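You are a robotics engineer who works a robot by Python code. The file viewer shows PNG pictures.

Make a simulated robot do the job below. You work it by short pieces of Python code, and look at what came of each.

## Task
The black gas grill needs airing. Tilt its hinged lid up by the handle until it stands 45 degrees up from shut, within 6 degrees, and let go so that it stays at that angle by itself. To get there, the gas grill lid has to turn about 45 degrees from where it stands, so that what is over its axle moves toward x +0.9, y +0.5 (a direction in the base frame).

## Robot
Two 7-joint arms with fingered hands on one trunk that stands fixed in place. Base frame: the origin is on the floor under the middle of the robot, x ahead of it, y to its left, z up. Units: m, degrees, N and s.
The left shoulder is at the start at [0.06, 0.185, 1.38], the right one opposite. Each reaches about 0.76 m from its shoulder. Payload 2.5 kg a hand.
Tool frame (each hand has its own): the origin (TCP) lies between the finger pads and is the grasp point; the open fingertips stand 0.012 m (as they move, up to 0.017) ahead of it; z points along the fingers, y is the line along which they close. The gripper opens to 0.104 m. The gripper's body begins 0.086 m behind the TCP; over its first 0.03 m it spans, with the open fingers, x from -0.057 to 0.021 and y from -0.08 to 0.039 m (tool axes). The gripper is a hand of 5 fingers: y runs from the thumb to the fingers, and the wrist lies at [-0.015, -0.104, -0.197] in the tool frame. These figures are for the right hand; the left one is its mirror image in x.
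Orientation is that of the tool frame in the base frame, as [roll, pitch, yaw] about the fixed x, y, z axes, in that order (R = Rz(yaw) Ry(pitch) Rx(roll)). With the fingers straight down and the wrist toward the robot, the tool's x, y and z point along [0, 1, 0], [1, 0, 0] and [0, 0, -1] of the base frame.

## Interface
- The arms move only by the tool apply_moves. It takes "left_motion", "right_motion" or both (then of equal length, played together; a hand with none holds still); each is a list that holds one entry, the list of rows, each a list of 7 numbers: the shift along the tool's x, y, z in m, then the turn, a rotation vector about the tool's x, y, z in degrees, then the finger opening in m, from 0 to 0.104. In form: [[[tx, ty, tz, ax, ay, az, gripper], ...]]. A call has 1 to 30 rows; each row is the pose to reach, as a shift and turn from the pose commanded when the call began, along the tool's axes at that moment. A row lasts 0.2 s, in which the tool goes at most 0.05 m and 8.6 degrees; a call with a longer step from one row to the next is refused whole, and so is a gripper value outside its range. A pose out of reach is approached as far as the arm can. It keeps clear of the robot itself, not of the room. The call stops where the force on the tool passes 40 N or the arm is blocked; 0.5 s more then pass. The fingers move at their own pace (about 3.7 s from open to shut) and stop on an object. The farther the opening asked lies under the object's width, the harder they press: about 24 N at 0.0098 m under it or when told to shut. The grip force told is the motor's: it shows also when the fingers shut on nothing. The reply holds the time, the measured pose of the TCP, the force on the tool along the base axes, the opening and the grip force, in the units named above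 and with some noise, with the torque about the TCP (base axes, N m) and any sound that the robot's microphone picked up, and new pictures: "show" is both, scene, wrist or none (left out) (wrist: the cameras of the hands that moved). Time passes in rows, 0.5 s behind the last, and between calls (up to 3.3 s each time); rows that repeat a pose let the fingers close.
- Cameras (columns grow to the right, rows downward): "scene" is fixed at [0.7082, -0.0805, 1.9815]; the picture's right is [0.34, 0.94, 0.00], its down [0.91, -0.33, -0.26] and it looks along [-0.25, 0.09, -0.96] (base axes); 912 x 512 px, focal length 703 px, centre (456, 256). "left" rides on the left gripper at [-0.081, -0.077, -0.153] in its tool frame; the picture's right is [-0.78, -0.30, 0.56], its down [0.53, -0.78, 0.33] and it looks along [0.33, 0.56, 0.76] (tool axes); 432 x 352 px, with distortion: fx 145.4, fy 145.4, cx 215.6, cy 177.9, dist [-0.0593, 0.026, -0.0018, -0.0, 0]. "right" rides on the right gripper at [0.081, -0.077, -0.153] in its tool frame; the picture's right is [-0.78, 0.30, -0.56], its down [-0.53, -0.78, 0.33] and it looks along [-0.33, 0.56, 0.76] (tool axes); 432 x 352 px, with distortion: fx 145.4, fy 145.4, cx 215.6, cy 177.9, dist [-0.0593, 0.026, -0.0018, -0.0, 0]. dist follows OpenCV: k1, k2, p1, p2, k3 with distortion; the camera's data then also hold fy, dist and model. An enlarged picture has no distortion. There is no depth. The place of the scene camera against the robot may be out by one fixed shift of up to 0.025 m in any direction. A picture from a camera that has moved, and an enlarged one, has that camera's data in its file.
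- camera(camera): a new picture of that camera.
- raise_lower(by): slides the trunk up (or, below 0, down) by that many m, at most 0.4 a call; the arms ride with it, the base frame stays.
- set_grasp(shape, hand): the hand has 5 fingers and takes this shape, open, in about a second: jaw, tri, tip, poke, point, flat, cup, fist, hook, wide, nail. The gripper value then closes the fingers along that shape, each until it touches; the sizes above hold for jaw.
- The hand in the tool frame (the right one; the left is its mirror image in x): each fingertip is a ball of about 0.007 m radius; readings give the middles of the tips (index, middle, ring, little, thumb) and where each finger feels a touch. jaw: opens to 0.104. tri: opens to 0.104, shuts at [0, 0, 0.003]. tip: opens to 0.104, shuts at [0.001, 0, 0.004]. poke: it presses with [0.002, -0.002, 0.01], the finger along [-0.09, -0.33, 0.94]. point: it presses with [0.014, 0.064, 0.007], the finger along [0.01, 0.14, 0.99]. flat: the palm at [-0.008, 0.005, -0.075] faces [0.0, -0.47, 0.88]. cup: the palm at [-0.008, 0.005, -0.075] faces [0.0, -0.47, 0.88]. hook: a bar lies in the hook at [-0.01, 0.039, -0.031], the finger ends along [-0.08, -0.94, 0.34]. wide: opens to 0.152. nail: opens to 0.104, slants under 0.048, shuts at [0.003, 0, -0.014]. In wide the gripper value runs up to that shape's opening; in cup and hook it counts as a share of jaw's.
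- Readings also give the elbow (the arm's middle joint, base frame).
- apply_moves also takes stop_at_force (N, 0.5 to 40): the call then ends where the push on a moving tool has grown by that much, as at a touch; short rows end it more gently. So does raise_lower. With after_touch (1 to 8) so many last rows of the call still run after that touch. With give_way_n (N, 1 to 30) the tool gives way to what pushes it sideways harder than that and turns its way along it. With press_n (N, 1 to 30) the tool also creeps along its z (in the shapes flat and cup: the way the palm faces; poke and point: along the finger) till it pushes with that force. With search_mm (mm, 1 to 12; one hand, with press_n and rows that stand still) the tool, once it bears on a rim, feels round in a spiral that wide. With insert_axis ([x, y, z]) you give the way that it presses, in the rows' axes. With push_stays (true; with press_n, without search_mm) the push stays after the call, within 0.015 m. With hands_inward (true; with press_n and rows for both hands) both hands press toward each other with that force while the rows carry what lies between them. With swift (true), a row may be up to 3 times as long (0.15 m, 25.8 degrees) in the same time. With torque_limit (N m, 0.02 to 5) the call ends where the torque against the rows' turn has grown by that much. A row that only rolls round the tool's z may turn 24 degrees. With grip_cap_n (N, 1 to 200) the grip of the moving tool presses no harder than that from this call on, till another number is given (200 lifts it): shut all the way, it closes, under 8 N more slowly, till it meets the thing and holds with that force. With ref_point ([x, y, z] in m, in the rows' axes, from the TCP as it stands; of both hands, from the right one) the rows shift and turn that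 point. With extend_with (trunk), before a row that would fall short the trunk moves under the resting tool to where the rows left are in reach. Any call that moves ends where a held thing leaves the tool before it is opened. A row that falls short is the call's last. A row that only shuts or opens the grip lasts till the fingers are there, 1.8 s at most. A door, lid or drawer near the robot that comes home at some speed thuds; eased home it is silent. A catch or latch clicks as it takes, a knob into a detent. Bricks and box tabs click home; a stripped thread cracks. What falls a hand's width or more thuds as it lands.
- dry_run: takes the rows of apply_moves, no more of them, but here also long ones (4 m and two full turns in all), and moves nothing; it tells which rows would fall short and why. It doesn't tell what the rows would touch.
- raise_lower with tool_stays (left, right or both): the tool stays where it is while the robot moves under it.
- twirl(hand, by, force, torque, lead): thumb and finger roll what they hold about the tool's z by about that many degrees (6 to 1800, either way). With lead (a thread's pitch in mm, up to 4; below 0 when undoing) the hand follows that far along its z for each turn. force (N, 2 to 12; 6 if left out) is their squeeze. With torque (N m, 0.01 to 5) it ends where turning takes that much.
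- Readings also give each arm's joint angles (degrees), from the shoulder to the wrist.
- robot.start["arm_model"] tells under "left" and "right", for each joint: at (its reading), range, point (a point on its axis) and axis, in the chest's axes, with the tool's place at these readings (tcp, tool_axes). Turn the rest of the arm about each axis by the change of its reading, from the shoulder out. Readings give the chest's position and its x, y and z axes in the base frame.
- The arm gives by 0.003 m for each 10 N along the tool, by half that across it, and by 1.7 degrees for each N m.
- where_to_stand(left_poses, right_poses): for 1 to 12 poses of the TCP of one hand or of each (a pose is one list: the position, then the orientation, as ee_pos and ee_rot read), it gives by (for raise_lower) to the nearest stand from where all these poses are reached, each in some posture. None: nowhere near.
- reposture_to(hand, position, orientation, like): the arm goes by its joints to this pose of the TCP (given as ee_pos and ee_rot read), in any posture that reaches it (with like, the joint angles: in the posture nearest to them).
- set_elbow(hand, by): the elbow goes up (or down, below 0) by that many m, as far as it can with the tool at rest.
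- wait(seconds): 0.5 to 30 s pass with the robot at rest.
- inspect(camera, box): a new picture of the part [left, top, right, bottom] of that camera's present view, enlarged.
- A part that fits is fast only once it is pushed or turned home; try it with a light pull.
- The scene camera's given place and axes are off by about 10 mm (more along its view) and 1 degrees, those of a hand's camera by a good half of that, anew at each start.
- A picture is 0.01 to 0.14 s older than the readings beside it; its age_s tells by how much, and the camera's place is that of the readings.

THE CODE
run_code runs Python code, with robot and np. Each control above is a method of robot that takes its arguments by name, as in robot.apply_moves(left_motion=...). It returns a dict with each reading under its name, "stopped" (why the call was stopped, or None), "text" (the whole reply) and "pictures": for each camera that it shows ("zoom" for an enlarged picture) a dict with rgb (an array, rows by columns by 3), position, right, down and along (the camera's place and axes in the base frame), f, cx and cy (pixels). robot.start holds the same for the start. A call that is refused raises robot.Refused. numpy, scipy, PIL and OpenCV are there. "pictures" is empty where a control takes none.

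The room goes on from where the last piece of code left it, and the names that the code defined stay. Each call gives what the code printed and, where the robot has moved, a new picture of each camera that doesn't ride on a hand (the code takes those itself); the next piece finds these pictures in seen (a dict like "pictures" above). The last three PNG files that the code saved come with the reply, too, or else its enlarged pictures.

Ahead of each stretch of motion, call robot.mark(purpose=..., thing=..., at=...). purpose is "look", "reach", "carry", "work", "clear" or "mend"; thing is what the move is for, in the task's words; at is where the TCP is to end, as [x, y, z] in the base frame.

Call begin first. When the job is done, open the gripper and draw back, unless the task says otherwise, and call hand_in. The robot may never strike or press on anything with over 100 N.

Request:
begin()

```text
The code runs in /workdir/runs/start0.
t: 0.0
left_ee_pos: [0.4128, 0.148, 1.3594]
left_ee_rot: [180.0, -0.1, 90.0]
left_wrist_force: [0.1, 0.1, -0.7]
left_moment: [-0.01, 0.0, 0.02]
left_width: 0.1034
left_gripper_force: 0.1
left_shape: jaw
left_fingertips: [[-0.0071, 0.0571, 0.0026], [0.0108, 0.0595, 0.0043], [0.0277, 0.0603, 0.0003], [0.0427, 0.0571, -0.0191], [0.0006, -0.0594, 0.0021]]
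left_joint angles: [90.8, 44.8, -48.2, 118.8, 73.6, -113.6, 61.2]
left_elbow: [0.264, 0.3656, 1.3984]
right_ee_pos: [0.4422, -0.1966, 1.4042]
right_ee_rot: [-180.0, 0.1, 89.9]
right_wrist_force: [-0.6, 0.9, 0.9]
right_moment: [0.01, 0.01, 0.04]
right_width: 0.1038
right_gripper_force: 0.1
right_shape: jaw
right_fingertips: [[0.0057, 0.0575, 0.0029], [-0.011, 0.0596, 0.0031], [-0.0279, 0.0593, 0.0001], [-0.0424, 0.0566, -0.0191], [-0.0007, -0.0591, 0.0028]]
right_joint angles: [96.8, 47.5, -47.7, 104.5, -105.8, 112.5, -133.6]
right_elbow: [0.2502, -0.3761, 1.417]
trunk travel left (down, up): [-0.775, 0.165]
chest position: [0.0001, -0.0015, 1.3805]
chest axes: [[1.0, 0.0, 0.0], [0.0, 1.0, 0.0], [0.0, 0.0, 1.0]]
at 0 s; pictures: scene
```

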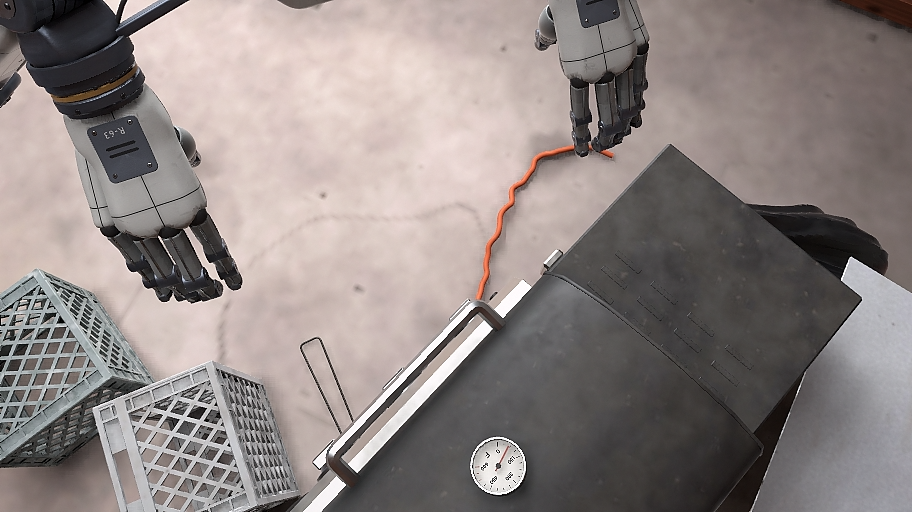

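```python
from PIL import Image
import json
print(robot.start.keys())
print(robot.start['arm_model'])
P={}
for c in ['scene','left','right']:
    r=robot.camera(camera=c)
    p=r['pictures'][c]
    P[c]=p
    print(c,{k:v for k,v in p.items() if k!='rgb'})
    im=Image.fromarray(np.array(p['rgb']).astype('uint8'))
    if c!='scene': im=im.resize((im.width*3,im.height*3),Image.BICUBIC)
    im.save(c+'0.png')
```

```text
dict_keys(['stopped', 'text', 't', 'left_ee_pos', 'left_ee_rot', 'left_wrist_force', 'left_moment', 'left_width', 'left_gripper_force', 'left_shape', 'left_fingertips', 'left_joint angles', 'left_elbow', 'right_ee_pos', 'right_ee_rot', 'right_wrist_force', 'right_moment', 'right_width', 'right_gripper_force', 'right_shape', 'right_fingertips', 'right_joint angles', 'right_elbow', 'trunk travel left (down, up)', 'chest position', 'chest axes', 'pictures', 'arm_model'])
{'left': {'at': [90.78, 44.82, -48.25, 118.76, 73.62, -113.59, 61.2], 'range': [[-66.0, 170.0], [-23.0, 147.0], [-147.0, 147.0], [2.0, 144.0], [-164.0, 164.0], [-115.0, 115.0], [-172.0, 172.0]], 'point': [[0.06, 0.1262, 0.0], [0.06, 0.185, 0.0], [0.1174, 0.2421, 0.0008], [0.2618, 0.3647, 0.0161], [0.2885, 0.3052, 0.0714], [0.3083, 0.1632, 0.1749], [0.3414, 0.1632, 0.131]], 'axis': [[0.0, -1.0, 0.0], [-0.0136, 0.0, 0.9999], [-0.7092, -0.7049, -0.0097], [0.4795, -0.4723, -0.7396], [-0.1118, 0.803, -0.5853], [-0.6998, -0.4818, -0.5274], [-0.6018, 0.0, 0.7986]], 'slides': [False, False, False, False, False, False, False], 'tcp': [0.4127, 0.1482, -0.0223], 'tool_axes': [[-0.0001, 1.0, 0.0], [1.0, 0.0001, 0.0], [0.0, 0.0, -1.0]]}, 'right': {'at': [96.81, 47.5, -47.7, 104.53, -105.79, 112.52, -133.62], 'range': [[-66.0, 170.0], [-23.0, 147.0], [-147.0, 147.0], [2.0, 144.0], [-164.0, 164.0], [-115.0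, 115.0], [-172.0, 172.0]], 'point': [[0.06, -0.1262, 0.0], [0.06, -0.185, 0.0], [0.1143, -0.2447, 0.0065], [0.2503, -0.3741, 0.0363], [0.2888, -0.3302, 0.0989], [0.338, -0.212, 0.2208], [0.3711, -0.212, 0.1769]], 'axis': [[0.0, -1.0, 0.0], [0.1187, 0.0, -0.9929], [0.6708, -0.7373, 0.0802], [-0.5805, -0.4547, 0.6755], [0.2785, 0.6687, 0.6894], [-0.5784, 0.6898, -0.4354], [0.6016, 0.0002, -0.7988]], 'slides': [False, False, False, False, False, False, False], 'tcp': [0.4424, -0.1969, 0.0235], 'tool_axes': [[-0.0002, 1.0, 0.0001], [1.0, 0.0002, -0.0002], [-0.0002, 0.0001, -1.0]]}}
scene {'position': array([ 0.7082, -0.0805,  1.9815]), 'right': array([0.3424, 0.9396, 0.    ]), 'down': array([ 0.9063, -0.3303, -0.2637]), 'along': array([-0.2477,  0.0903, -0.9646]), 'f': 703.4, 'cx': 456.0, 'cy': 256.0, 'age_s': 0.024}
left {'position': array([0.3363, 0.0657, 1.5122]), 'right': array([-0.2948, -0.7779, -0.555 ]), 'down': array([-0.7771,  0.5332, -0.3344]), 'along': array([ 0.5561,  0.3327, -0.7616]), 'f': 145.4, 'cx': 215.6, 'cy': 177.9, 'fy': 145.4, 'dist': array([-0.0593,  0.026 , -0.0018, -0.    ,  0.    ]), 'model': 'radial', 'age_s': 0.021}
right {'position': array([ 0.3643, -0.1154,  1.5565]), 'right': array([ 0.2969, -0.7759,  0.5565]), 'down': array([-0.7761, -0.5356, -0.3328]), 'along': array([ 0.5563, -0.3331, -0.7612]), 'f': 145.4, 'cx': 215.6, 'cy': 177.9, 'fy': 145.4, 'dist': array([-0.0593,  0.026 , -0.0018, -0.    ,  0.    ]), 'model': 'radial', 'age_s': 0.038}
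at 0 s; pictures: scene0.png, left0.png, right0.png
```

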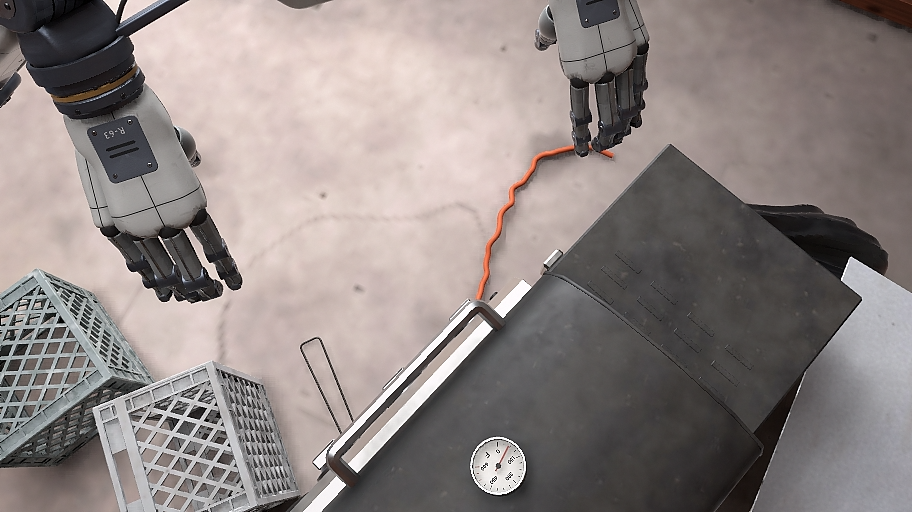

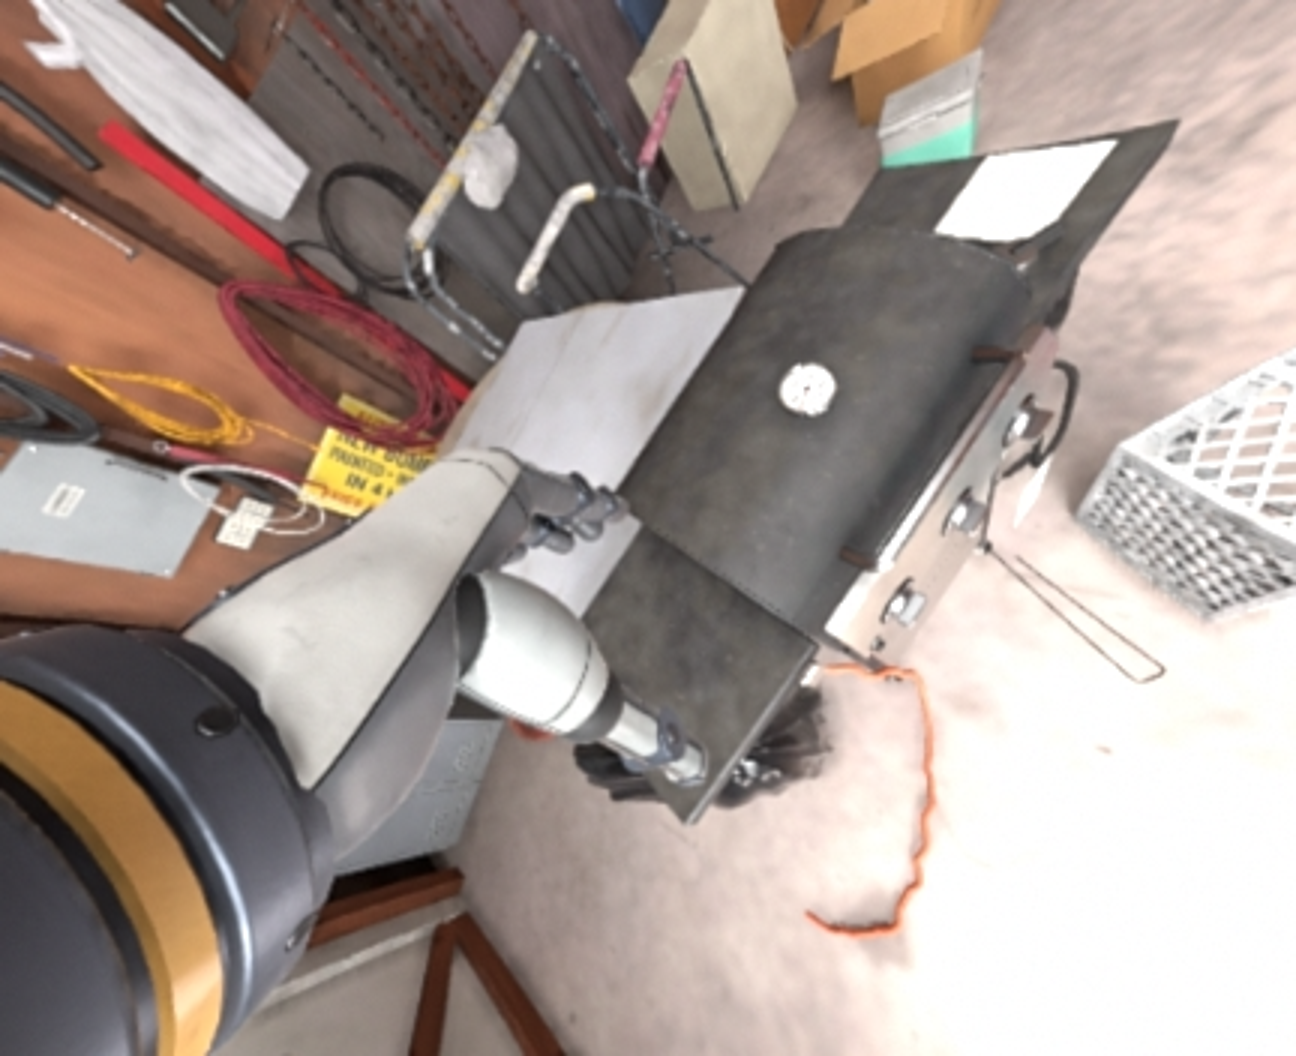

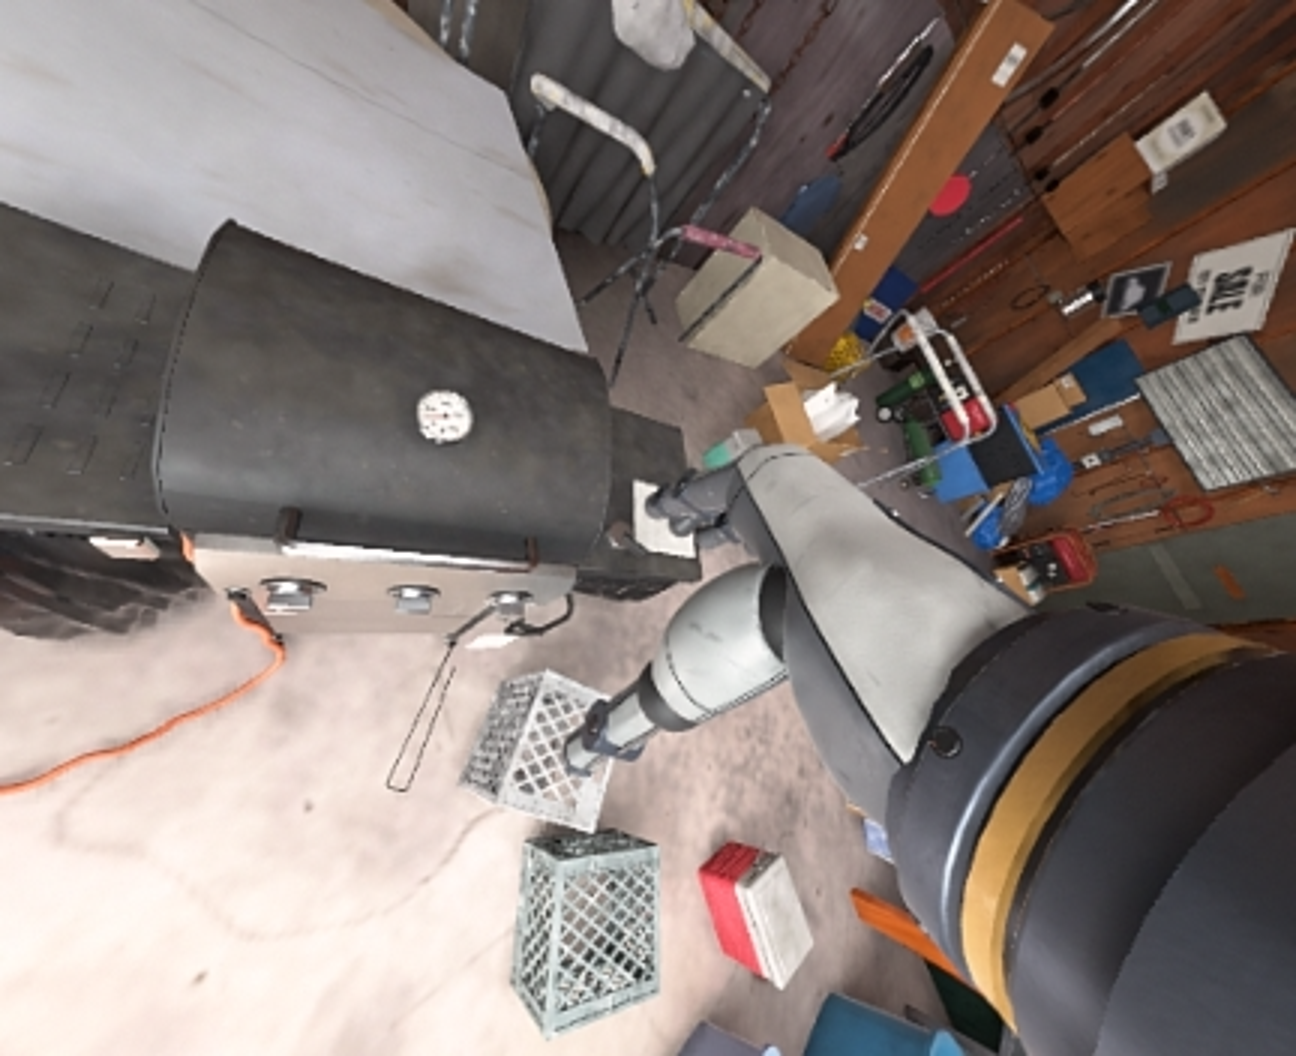

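```python
Z={}
def zoom(name,cam,box):
    r=robot.inspect(camera=cam,box=box)
    p=r['pictures']['zoom']
    Z[name]=p
    print(name,np.array(p['rgb']).shape,{k:v for k,v in p.items() if k!='rgb'})
    Image.fromarray(np.array(p['rgb']).astype('uint8')).save(name+'.png')
    return p
zoom('s1','scene',[290,240,600,512])
zoom('l1','left',[250,70,390,230])
zoom('r1','right',[40,60,220,220])
```

```text
s1 (512, 912, 3) {'position': array([ 0.7082, -0.0805,  1.9815]), 'right': array([0.3424, 0.9396, 0.    ]), 'down': array([ 0.9063, -0.3303, -0.2637]), 'along': array([-0.2477,  0.0903, -0.9646]), 'f': 1324.0, 'cx': 476.7, 'cy': 30.1, 'age_s': 0.024}
l1 (349, 432, 3) {'position': array([0.3363, 0.0657, 1.5122]), 'right': array([-0.2948, -0.7779, -0.555 ]), 'down': array([-0.7771,  0.5332, -0.3344]), 'along': array([ 0.5561,  0.3327, -0.7616]), 'f': 307.6, 'cx': -10.5, 'cy': 234.9, 'age_s': 0.021}
r1 (349, 432, 3) {'position': array([ 0.3643, -0.1154,  1.5565]), 'right': array([ 0.2969, -0.7759,  0.5565]), 'down': array([-0.7761, -0.5356, -0.3328]), 'along': array([ 0.5563, -0.3331, -0.7612]), 'f': 307.7, 'cx': 402.5, 'cy': 256.7, 'age_s': 0.038}
at 0 s; pictures: s1.png, l1.png, r1.png
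```

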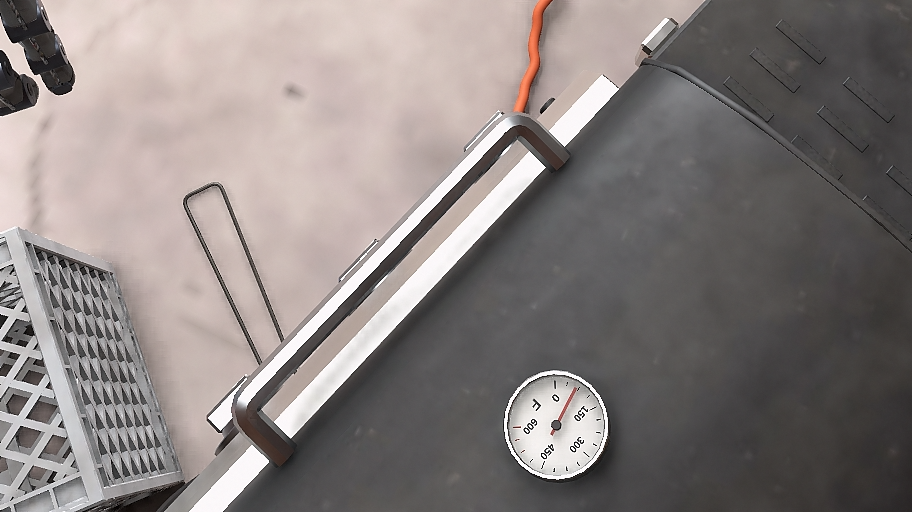

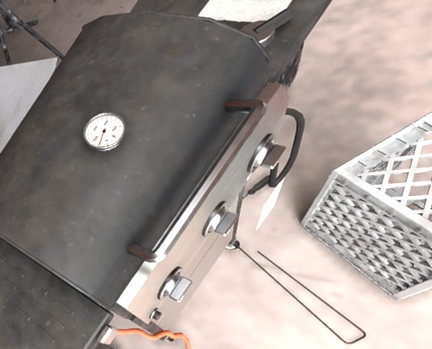

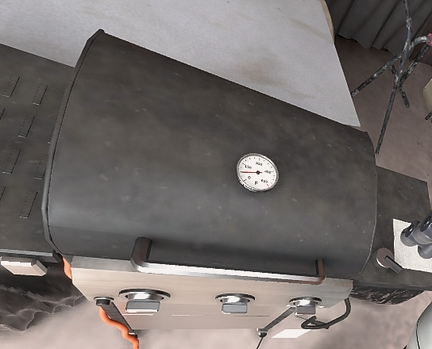

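```python
def zoom(name,cam,box,up=None):
    r=robot.inspect(camera=cam,box=box)
    p=r['pictures']['zoom']
    Z[name]=p
    print(name,np.array(p['rgb']).shape,{k:v for k,v in p.items() if k in('f','cx','cy')})
    im=Image.fromarray(np.array(p['rgb']).astype('uint8'))
    if up is None: up=1 if cam=='scene' else 2
    p['up']=up
    if up!=1: im=im.resize((im.width*up,im.height*up),Image.BICUBIC)
    im.save(name+'.png')
    return p
zoom('l2','left',[255,100,365,200])
zoom('l3','left',[195,140,305,230])
zoom('r2','right',[40,125,140,205])
```

```text
l2 (349, 432, 3) {'f': 492.5, 'cx': -113.3, 'cy': 270.6}
l3 (349, 432, 3) {'f': 551.0, 'cx': 81.4, 'cy': 146.3}
r2 (349, 432, 3) {'f': 602.8, 'cx': 749.9, 'cy': 228.5}
at 0 s; pictures: l2.png, l3.png, r2.png
```

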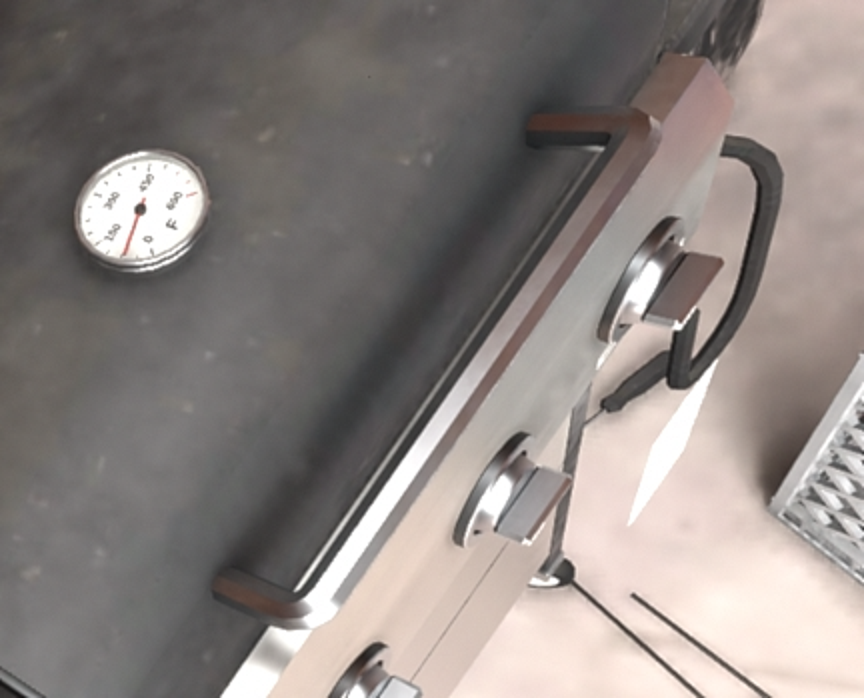

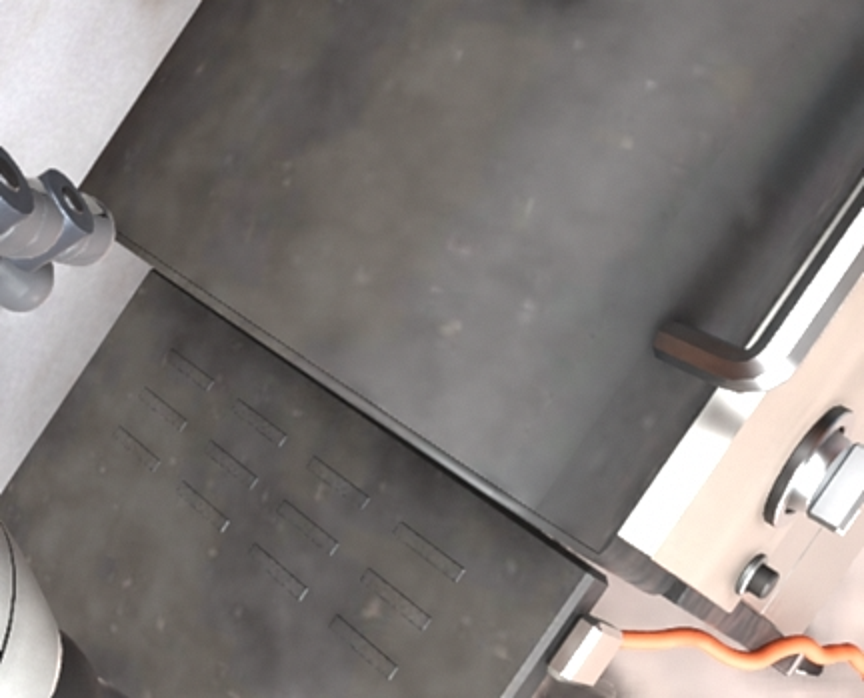

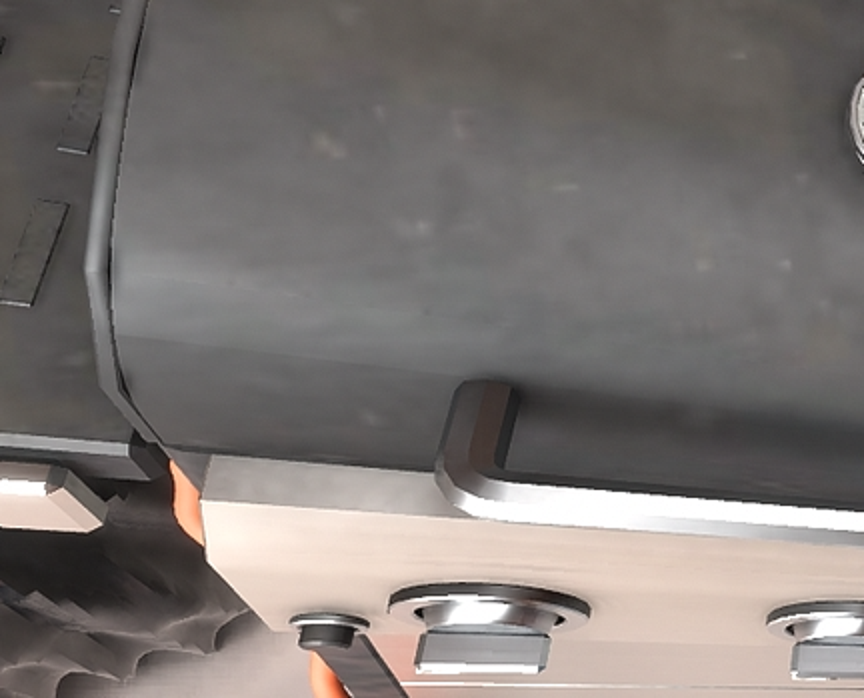

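```python
zoom('r3','right',[125,115,225,205])
zoom('r4','right',[20,55,120,135])
zoom('s2','scene',[520,240,860,512])
```

```text
r3 (349, 432, 3) {'f': 551.0, 'cx': 373.9, 'cy': 243.8}
r4 (349, 432, 3) {'f': 609.1, 'cx': 837.3, 'cy': 529.7}
s2 (512, 912, 3) {'f': 1324.0, 'cx': 53.6, 'cy': 30.1}
at 0 s; pictures: r3.png, r4.png, s2.png
```

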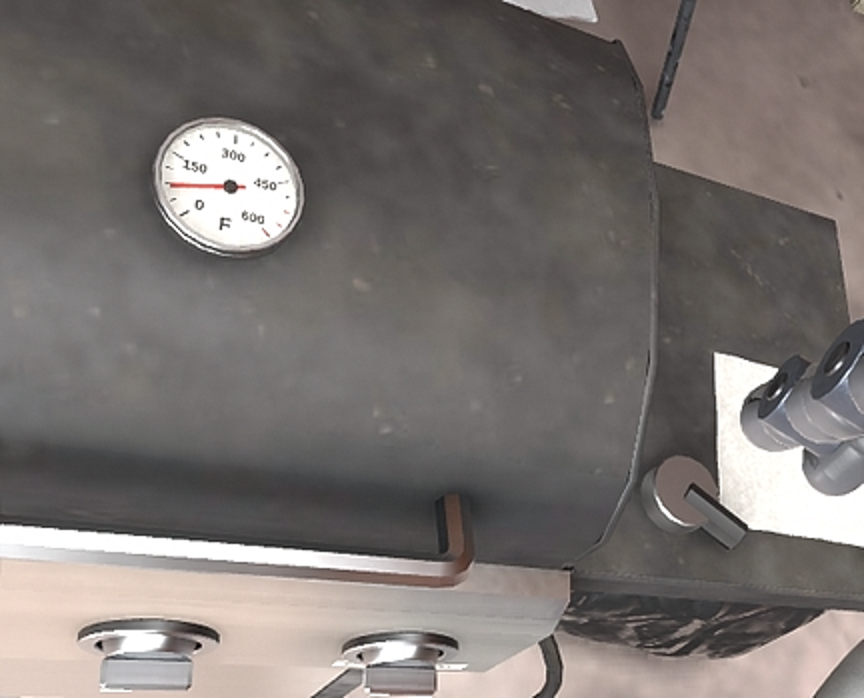

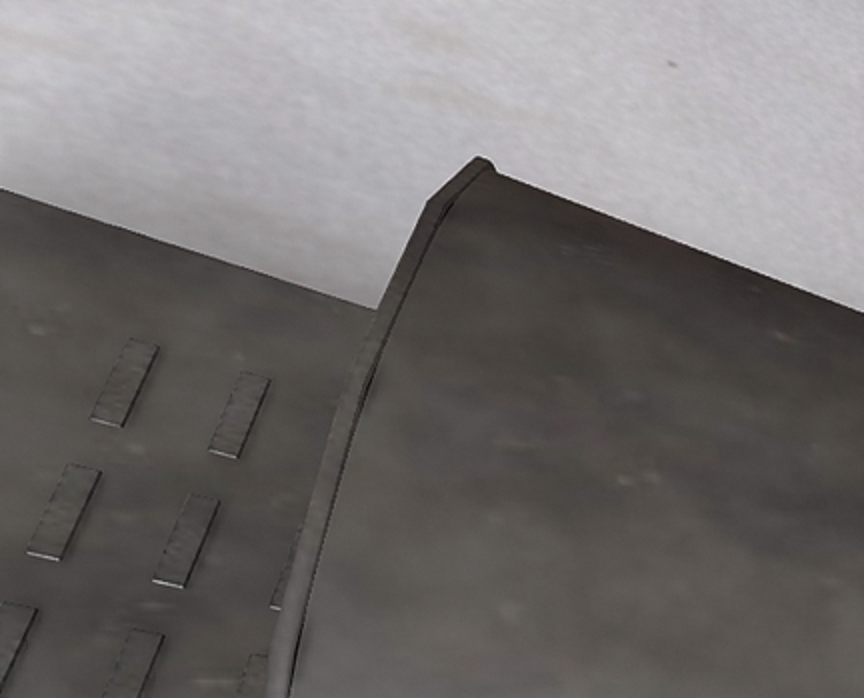

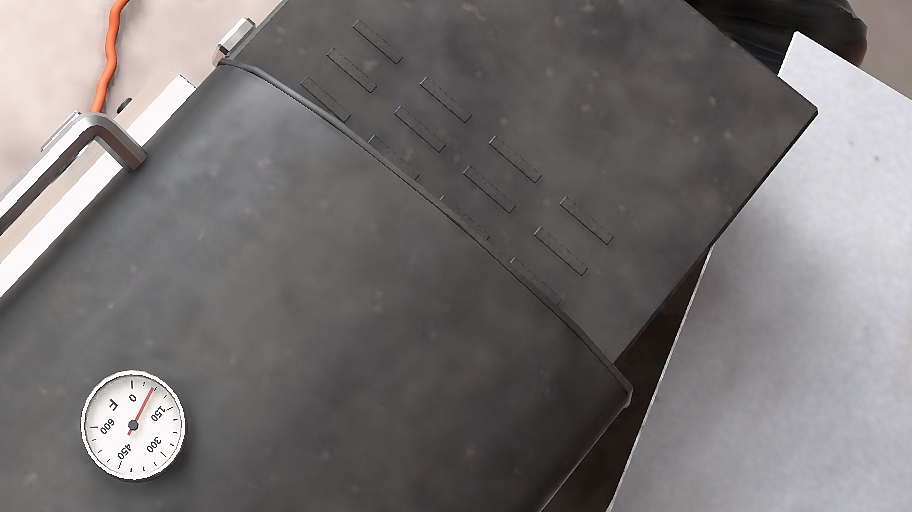

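```python
np.set_printoptions(precision=4,suppress=True,linewidth=150)
def ray(name,u,v):
    p=Z[name]; up=p.get('up',1)
    u=(u+0.5)/up-0.5 if up!=1 else u; v=(v+0.5)/up-0.5 if up!=1 else v
    d=np.array(p['along'])+np.array(p['right'])*(u-p['cx'])/p['f']+np.array(p['down'])*(v-p['cy'])/p['f']
    return np.array(p['position']),d/np.linalg.norm(d)
def tri(obs):
    A=np.zeros((3,3));b=np.zeros(3);rs=[ray(*o) for o in obs]
    for o,d in rs:
        M=np.eye(3)-np.outer(d,d);A+=M;b+=M@o
    x=np.linalg.solve(A,b)
    return x,np.array([np.linalg.norm(np.cross(x-o,d)) for o,d in rs])
OBS={
'thermo':[('s1',556,425),('l2',140,209),('r3',231,186)],
'postL':[('s1',560,161),('l2',222,584),('r2',487,392)],
'postR':[('s1',284,455),('l2',533,129),('r3',450,502)],
'cornL':[('s1',517,121),('l2',315,617),('r2',466,499)],
'cornR':[('s1',241,409),('l2',647,123),('r3',462,574)],
'panelL':[('s1',603,75),('l3',652,556),('r2',203,500)],
'backL':[('s2',630,397),('r4',482,160)],
'panelR':[('l2',708,57),('r3',569,603)],
}
for k,o in OBS.items():
    print(k,*tri(o))
    if len(o)==3:
        print('     ',tri(o[:2])[0],tri([o[0],o[2]])[0],tri(o[1:])[0])
```

```text
thermo [ 0.7465 -0.0199  1.0064] [0.0158 0.009  0.0134]
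      [ 0.7512 -0.0252  1.008 ] [ 0.7459 -0.0218  0.9962] [ 0.726  -0.0124  1.0326]
postL [0.5576 0.0607 0.9123] [0.0154 0.0078 0.0119]
      [0.5623 0.0565 0.9071] [0.5552 0.0583 0.9085] [0.5486 0.0651 0.9357]
postR [ 0.7026 -0.2194  0.9098] [0.0167 0.0096 0.0143]
      [ 0.7066 -0.2256  0.9119] [ 0.7012 -0.2235  0.8967] [ 0.6831 -0.2005  0.9442]
cornL [0.5138 0.0352 0.9168] [0.0122 0.0049 0.0135]
      [0.519  0.0302 0.91  ] [0.5116 0.0365 0.9046] [0.5013 0.037  0.957 ]
cornR [ 0.6582 -0.2434  0.9237] [0.0114 0.0082 0.0129]
      [ 0.662  -0.2479  0.9279] [ 0.6577 -0.2474  0.9044] [ 0.6391 -0.2246  0.9607]
panelL [0.4841 0.1337 0.8233] [0.014  0.0062 0.0118]
      [0.4885 0.1306 0.8147] [0.482  0.1322 0.8196] [0.4766 0.1339 0.8534]
backL [0.8531 0.3423 0.9447] [0.0164 0.0164]
panelR [ 0.7043 -0.3173  0.8691] [0.0084 0.0084]
at 0 s; pictures: none, as the robot has not moved
```

```python
from scipy.spatial.transform import Rotation as Rot
from PIL import ImageDraw
def Rm(e): return Rot.from_euler('xyz',e,degrees=True).as_matrix()
def proj(p,X):
    d=np.array(X)-np.array(p['position'])
    z=d@np.array(p['along'])
    u=p['cx']+p['f']*(d@np.array(p['right']))/z; v=p['cy']+p['f']*(d@np.array(p['down']))/z
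    up=p.get('up',1)
    return np.array([(u+0.5)*up-0.5,(v+0.5)*up-0.5])
S=robot.start
tips={h:np.array(S[h+'_ee_pos'])+np.array(S[h+'_fingertips'])@Rm(S[h+'_ee_rot']).T for h in ['left','right']}
def annotate(name,pts,out=None):
    im=Image.open(name+'.png').convert('RGB');d=ImageDraw.Draw(im)
    for X in pts:
        u,v=proj(Z[name],X); d.ellipse([u-3,v-3,u+3,v+3],outline=(0,255,0)); print(name,X,(round(u,1),round(v,1)))
    im.save((out or name)+'.png')
zoom('s3','scene',[110,200,280,320]); annotate('s3',tips['right'])
zoom('s4','scene',[500,10,700,170]); annotate('s4',tips['left'])
zoom('s5','scene',[0,170,480,512])
```

```text
s3 (512, 912, 3) {'f': 3001.0, 'cx': 1569.6, 'cy': 238.9}
s3 [ 0.4997 -0.191   1.4013] (np.float64(695.2), np.float64(241.6))
s3 [ 0.5018 -0.2077  1.4011] (np.float64(617.4), np.float64(278.9))
s3 [ 0.5015 -0.2246  1.4041] (np.float64(529.8), np.float64(301.8))
s3 [ 0.4987 -0.2391  1.4234] (np.float64(419.5), np.float64(289.5))
s3 [ 0.3831 -0.1972  1.4014] (np.float64(516.3), np.float64(-252.7))
s4 (512, 912, 3) {'f': 2250.7, 'cx': -4.8, 'cy': 787.2}
s4 [0.4699 0.1409 1.3568] (np.float64(412.7), np.float64(376.5))
s4 [0.4723 0.1588 1.3551] (np.float64(469.1), np.float64(367.3))
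s4 [0.4731 0.1757 1.3591] (np.float64(524.2), np.float64(346.2))
s4 [0.4699 0.1907 1.3786] (np.float64(581.3), np.float64(291.3))
s4 [0.3534 0.1486 1.3573] (np.float64(292.2), np.float64(50.5))
s5 (512, 912, 3) {'f': 1053.0, 'cx': 682.7, 'cy': 128.7}
at 0 s; pictures: s3.png, s4.png, s5.png
```

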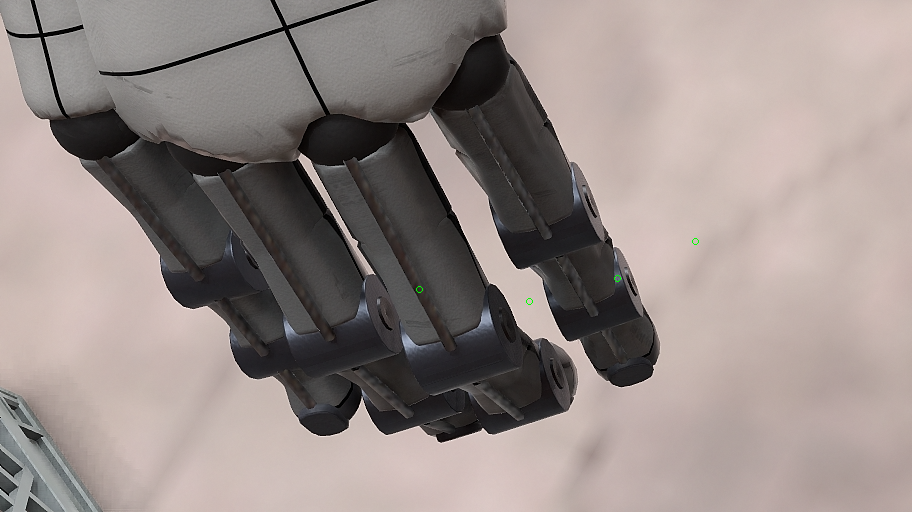

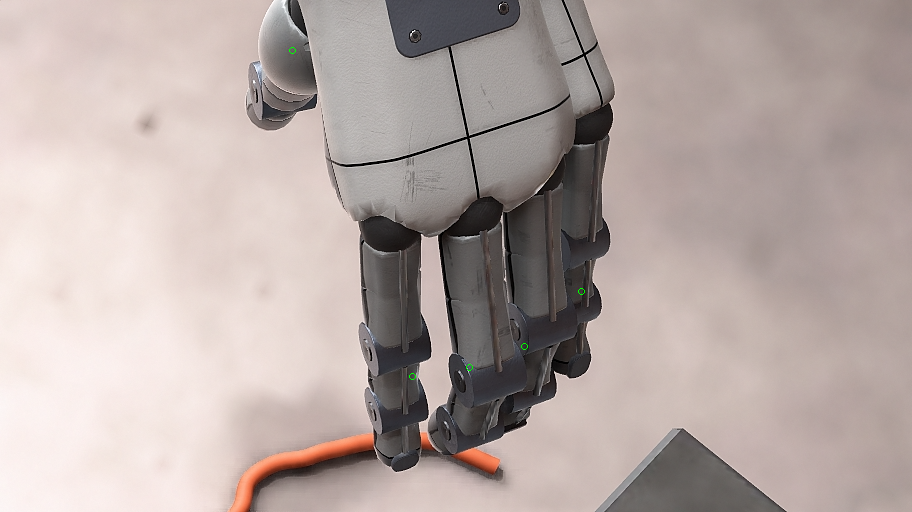

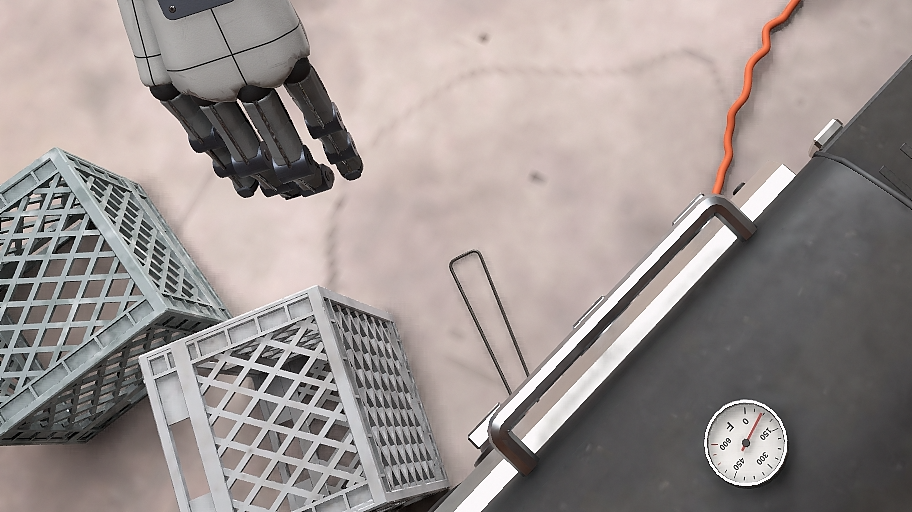

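```python
zoom('r5','right',[50,200,230,350])
zoom('l4','left',[300,130,432,270])
zoom('l5','left',[190,200,330,330])
```

```text
r5 (349, 432, 3) {'f': 324.7, 'cx': 390.3, 'cy': -49.7}
l4 (349, 432, 3) {'f': 351.2, 'cx': -139.6, 'cy': 118.6}
l5 (349, 432, 3) {'f': 373.0, 'cx': 97.9, 'cy': -57.0}
at 0 s; pictures: r5.png, l4.png, l5.png
```

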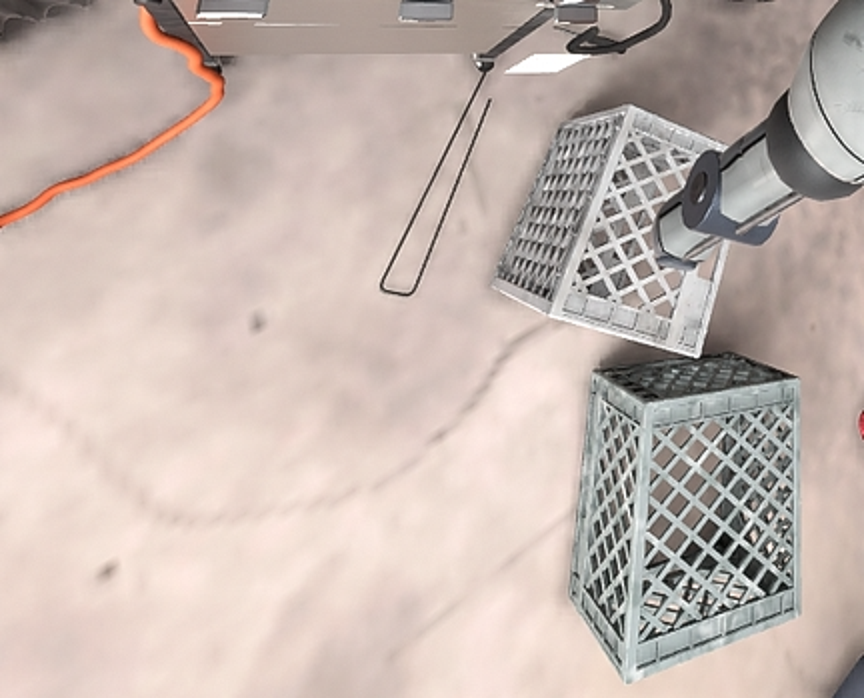

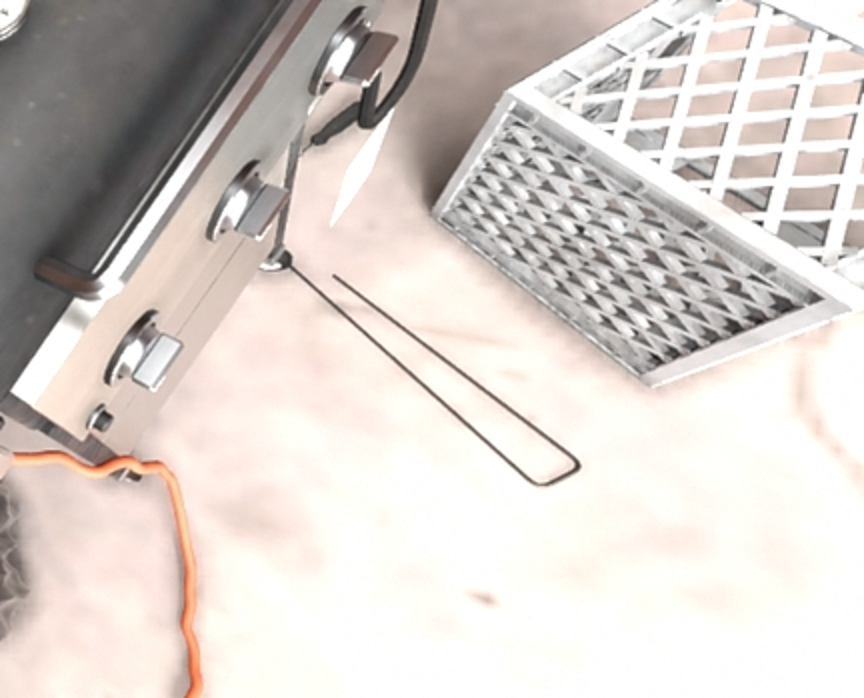

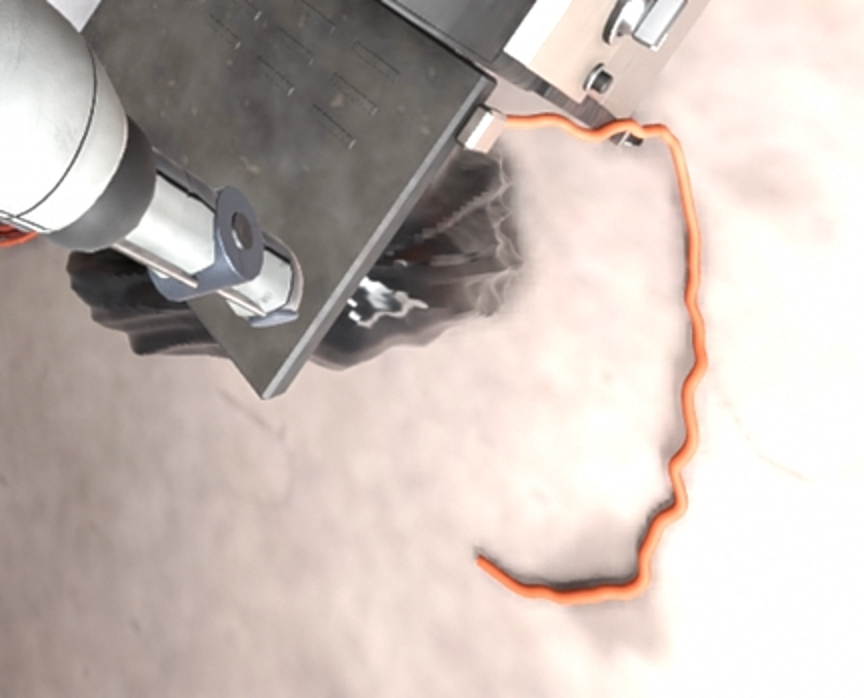

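```python
from scipy.optimize import least_squares
OBS.update({
'stain1':[('s5',537,177),('r5',257,322),('l4',484,598)],
'stain2':[('s5',483,38),('r5',107,571)],
'wire1':[('s5',478,251),('r5',382,290),('l4',540,485)],
'wire2':[('s5',450,263),('r5',410,294),('l4',578,467)],
'crate1':[('s5',317,287),('r5',553,317)],
'crate2':[('s5',139,356),('r5',699,358)],
'crate3':[('s5',394,321),('r5',493,286),('l4',651,388)],
'crate4':[('s5',449,487),('l4',433,214)],
'crate5':[('r5',630,104),('l4',508,90)],
'crate6':[('s5',56,148),('r5',626,685)],
'cordend':[('s4',499,465),('l5',479,560)],
'shelfFL':[('s4',681,429),('l5',263,397)],
})
known={'Ri':(tips['right'][0],[('s3',625,358)]),'Rl':(tips['right'][3],[('s3',326,405)]),
'Li':(tips['left'][0],[('s4',398,447)]),'Ll':(tips['left'][3],[('s4',570,358)]),'Lt':(tips['left'][4],[('s4',270,108),('l5',272,285)]),
'Rt':(tips['right'][4],[('r5',683,238)])}
print(proj(Z['l5'],tips['left'][4]),proj(Z['r5'],tips['right'][4]))
camof=lambda n:{'s':0,'l':1,'r':2}[n[0]]
def corr(p,c):
    # c: shift and turn in the camera's own axes
    B=np.array([p['right'],p['down'],p['along']]).T
    q=dict(p); B2=B@Rot.from_rotvec(c[3:]).as_matrix()
    q['position']=np.array(p['position'])+B@c[:3]; q['right'],q['down'],q['along']=B2.T
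    return q
keys=list(OBS)
def resid(x):
    C=x[:18].reshape(3,6);X=dict(zip(keys,x[18:].reshape(-1,3)));r=[]
    Zc={n:corr(p,C[camof(n)]) for n,p in Z.items()}
    for k in keys:
        for n,u,v in OBS[k]:
            p=Zc[n]; s=0.0012 if k in('thermo','panelL','wire1','wire2') else 0.003
            r+=list((proj(p,X[k])-[u,v])/(p['f']*p.get('up',1))/s)
    for k,(Xk,o) in known.items():
        for n,u,v in o:
            p=Zc[n]; dist=np.linalg.norm(Xk-p['position'])
            r+=list((proj(p,Xk)-[u,v])/(p['f']*p.get('up',1))*dist/0.002)
    r+=list(C[0,:3]/0.018)+list(C[0,3:]/np.radians(0.8))
    for i in (1,2): r+=list(C[i,:3]/0.004)+list(C[i,3:]/np.radians(0.45))
    r+=[X['stain1'][2]/0.004,X['stain2'][2]/0.004,(X['postL'][2]-X['postR'][2])/0.002,(X['cornL'][2]-X['cornR'][2])/0.002]
    return np.array(r)
x0=np.r_[np.zeros(18),np.concatenate([tri(OBS[k])[0] for k in keys])]
sol=least_squares(resid,x0,loss='soft_l1')
C=sol.x[:18].reshape(3,6);X=dict(zip(keys,sol.x[18:].reshape(-1,3)))
print(sol.cost,len(sol.fun),np.abs(sol.fun).max()); print(C[:,:3],np.degrees(C[:,3:]))
cov=np.linalg.inv(sol.jac.T@sol.jac); sd=np.sqrt(np.diag(cov))[18:].reshape(-1,3)
for k,s in zip(keys,sd): print(k,X[k],s)
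b=X['cornL']-X['cornR'];print(np.linalg.norm(b),np.degrees(np.arctan2(b[1],b[0])))
b=X['postL']-X['postR'];print(np.linalg.norm(b),np.degrees(np.arctan2(b[1],b[0])))
```

```text
[275.3782 284.4344] [709.1376 238.1258]
14.167432852601571 136 1.6416058984269455
[[ 0.011  -0.0186  0.0185]
 [ 0.002   0.0001 -0.0009]
 [ 0.0063 -0.0013 -0.0027]] [[ 0.3876 -0.1522 -0.2952]
 [ 0.2942  0.5081  0.5661]
 [ 0.0934  0.0005  0.3465]]
thermo [ 0.7223 -0.0178  1.0398] [0.0028 0.0021 0.0048]
postL [0.5448 0.0596 0.9501] [0.003  0.0028 0.006 ]
postR [ 0.6793 -0.2048  0.95  ] [0.0038 0.0031 0.0059]
cornL [0.5004 0.0337 0.9638] [0.0029 0.0026 0.0058]
cornR [ 0.6366 -0.2287  0.964 ] [0.0036 0.0032 0.0057]
panelL [0.4747 0.1277 0.8707] [0.0032 0.003  0.0062]
backL [0.8232 0.3264 0.9921] [0.0054 0.0053 0.0089]
panelR [ 0.7003 -0.321   0.8745] [0.0069 0.0063 0.0117]
stain1 [ 0.1658 -0.1726  0.0002] [0.0085 0.0084 0.004 ]
stain2 [-0.142  -0.1857 -0.    ] [0.0095 0.0091 0.004 ]
wire1 [ 0.2623 -0.3242 -0.0082] [0.0088 0.0093 0.0223]
wire2 [ 0.267  -0.376  -0.0139] [0.0088 0.0096 0.0218]
crate1 [ 0.3241 -0.5085  0.414 ] [0.007  0.0115 0.0285]
crate2 [ 0.3378 -0.7677  0.4226] [0.0074 0.0156 0.0263]
crate3 [ 0.3212 -0.5246 -0.0593] [0.0093 0.014  0.0342]
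crate4 [ 0.6503 -0.4933 -0.0095] [0.0098 0.0123 0.0297]
crate5 [ 0.6452 -0.48    0.4295] [0.0093 0.013  0.0267]
crate6 [-0.0792 -0.8972  0.2762] [0.0183 0.0275 0.0451]
cordend [0.033  0.6774 0.0039] [0.018  0.0273 0.0655]
shelfFL [0.3364 0.4497 0.8686] [0.0041 0.0084 0.0143]
0.2957032681846635 117.43459651385655
0.296659571213933 116.9637844884776
at 0 s; pictures: none, as the robot has not moved
```

```python
yaw=np.radians(27.2)
U=np.array([np.cos(yaw),np.sin(yaw),0]);W=np.array([-np.sin(yaw),np.cos(yaw),0]);EZ=np.array([0,0,1.])
G=np.array([U,W,EZ])
for k in ['thermo','postL','postR','cornL','cornR','panelL','panelR','backL','shelfFL']: print(k,G@X[k])
def rayc(name,u,v):
    p=corr(Z[name],C[camof(name)]); up=p.get('up',1)
    u=(u+0.5)/up-0.5; v=(v+0.5)/up-0.5
    d=p['along']+p['right']*(u-p['cx'])/p['f']+p['down']*(v-p['cy'])/p['f']
    return p['position'],d/np.linalg.norm(d)
def onplane(name,u,v,n,c):
    o,d=rayc(name,u,v); return o+d*(c-o@n)/(d@n)
print('bar edges',G@onplane('s1',400,224,EZ,0.964),G@onplane('s1',419,243,EZ,0.964))
print('shelf back',G@onplane('s2',817,110,EZ,0.869))
print('lid bottom front',G@onplane('r2',212,455,EZ,0.872),G@onplane('l3',618,535,EZ,0.872))
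def Rtool(a):
    a=np.radians(a); z=np.cos(a)*U-np.sin(a)*EZ; y=np.sin(a)*U+np.cos(a)*EZ
    return np.array([W,y,z]).T
def eul(R): return Rot.from_matrix(R).as_euler('xyz',degrees=True)
def arcpose(p0,R0,H,th):
    Q=Rot.from_rotvec(W*np.radians(th)).as_matrix()
    return H+Q@(p0-H),Q@R0
for wg in (-0.346,-0.28):
  for a in (12,22,32):
    for H in (G.T@[0.89,0,0.87],G.T@[0.885,0,0.985]):
        p0=G.T@[0.462,wg,0.964]
        poses=[list(p)+list(eul(R)) for p,R in [arcpose(p0,Rtool(a),H,t) for t in (0,15,30,45,49)]]
        r=robot.where_to_stand(right_poses=poses)
        print(wg,a,H[2],r['text'])
```

```text
thermo [ 0.6343 -0.3461  1.0398]
postL [ 0.5118 -0.196   0.9501]
postR [ 0.5106 -0.4926  0.95  ]
cornL [ 0.4604 -0.1987  0.9638]
cornR [ 0.4617 -0.4944  0.964 ]
panelL [ 0.4805 -0.1034  0.8707]
panelR [ 0.4761 -0.6056  0.8745]
backL [ 0.8814 -0.086   0.9921]
shelfFL [0.5048 0.2462 0.8686]
bar edges [ 0.454 -0.317  0.964] [ 0.4744 -0.3175  0.964 ]
shelf back [0.8946 0.2441 0.869 ]
lid bottom front [ 0.5001 -0.1027  0.872 ] [ 0.5003 -0.1028  0.872 ]
-0.346 12 0.87 by: None
-0.346 12 0.985 by: -0.1
-0.346 22 0.87 by: None
-0.346 22 0.985 by: None
-0.346 32 0.87 by: None
-0.346 32 0.985 by: None
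-0.28 12 0.87 by: None
-0.28 12 0.985 by: -0.1
-0.28 22 0.87 by: None
-0.28 22 0.985 by: -0.1
-0.28 32 0.87 by: None
-0.28 32 0.985 by: None
at 0 s; pictures: scene
```

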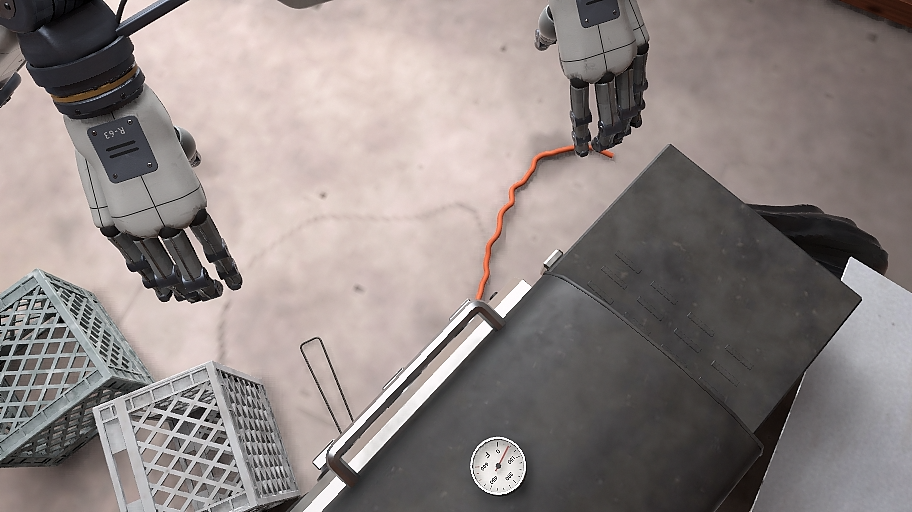

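```python
AM=robot.start['arm_model']
def fk(h,q,chest,full=False):
    m=AM[h];R=np.eye(3);t=np.zeros(3);pts=[]
    for i in range(7):
        pt=np.array(m['point'][i]);ax=np.array(m['axis'][i]);ax=ax/np.linalg.norm(ax)
        pts.append(R@pt+t+chest)
        Q=Rot.from_rotvec(ax*np.radians(q[i]-m['at'][i])).as_matrix()
        t=t+R@(pt-Q@pt);R=R@Q
    p=R@np.array(m['tcp'])+t+chest;Rt=R@np.array(m['tool_axes']).T
    return (p,Rt,np.array(pts)) if full else (p,Rt)
def ik(h,p,R,chest,q0,reg=1e-4):
    rg=np.array(AM[h]['range'])
    def f(q):
        pp,RR=fk(h,q,chest)
        return np.r_[(pp-p)*10,Rot.from_matrix(RR@R.T).as_rotvec()*2,(q-q0)*reg]
    s=least_squares(f,np.clip(q0,rg[:,0]+1.01,rg[:,1]-1.01),bounds=(rg[:,0]+1,rg[:,1]-1),max_nfev=60)
    return s.x,np.linalg.norm(s.fun[:3])/10,np.degrees(np.linalg.norm(s.fun[3:6])/2)
ch0=np.array(S['chest position']);q0=np.array(S['right_joint angles'])
p,R,pts=fk('right',q0,ch0,True);print(p,pts)
for e in (2,10,20,30,45,60,90,120,144):
    q=q0.copy();q[3]=e;pts=fk('right',q,ch0,True)[2];print(e,np.linalg.norm(pts[5]-pts[1]))
for wg in (-0.346,-0.30,-0.26):
  for a in (0,12,22):
    p0=G.T@[0.464,wg,0.964]
    out=[]
    for H in (G.T@[0.89,0,0.87],G.T@[0.885,0,0.985]):
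      for t in (0,45):
        p,R=arcpose(p0,Rtool(a),H,t); w=p+R@[-0.015,-0.104,-0.197]
        out.append((round(np.linalg.norm(w[:2]-[0.06,-0.1865]),3),round(w[2],3)))
    print(wg,a,np.array(out).ravel())
```

```text
[ 0.4426 -0.1984  1.404 ] [[ 0.0601 -0.1277  1.3805]
 [ 0.0601 -0.1865  1.3805]
 [ 0.1144 -0.2462  1.387 ]
 [ 0.2504 -0.3756  1.4168]
 [ 0.2889 -0.3317  1.4794]
 [ 0.3382 -0.2136  1.6013]
 [ 0.3713 -0.2136  1.5574]]
2 0.5306186718313466
10 0.5314672929924732
20 0.5288889217312217
30 0.522286824888444
45 0.5049575232509503
60 0.4789919899147595
90 0.40307255013878096
120 0.2997155894406206
144 0.2019886392882477
-0.346 0 [0.343 0.86  0.503 1.303 0.343 0.86  0.426 1.334]
-0.346 12 [0.328 0.903 0.52  1.346 0.328 0.903 0.443 1.376]
-0.346 22 [0.321 0.941 0.541 1.378 0.321 0.941 0.463 1.409]
-0.3 0 [0.323 0.86  0.49  1.303 0.323 0.86  0.41  1.334]
-0.3 12 [0.307 0.903 0.507 1.346 0.307 0.903 0.428 1.376]
-0.3 22 [0.3   0.941 0.529 1.378 0.3   0.941 0.448 1.409]
-0.26 0 [0.31  0.86  0.481 1.303 0.31  0.86  0.4   1.334]
-0.26 12 [0.293 0.903 0.499 1.346 0.293 0.903 0.418 1.376]
-0.26 22 [0.286 0.941 0.521 1.378 0.286 0.941 0.439 1.409]
at 0 s; pictures: none, as the robot has not moved
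```

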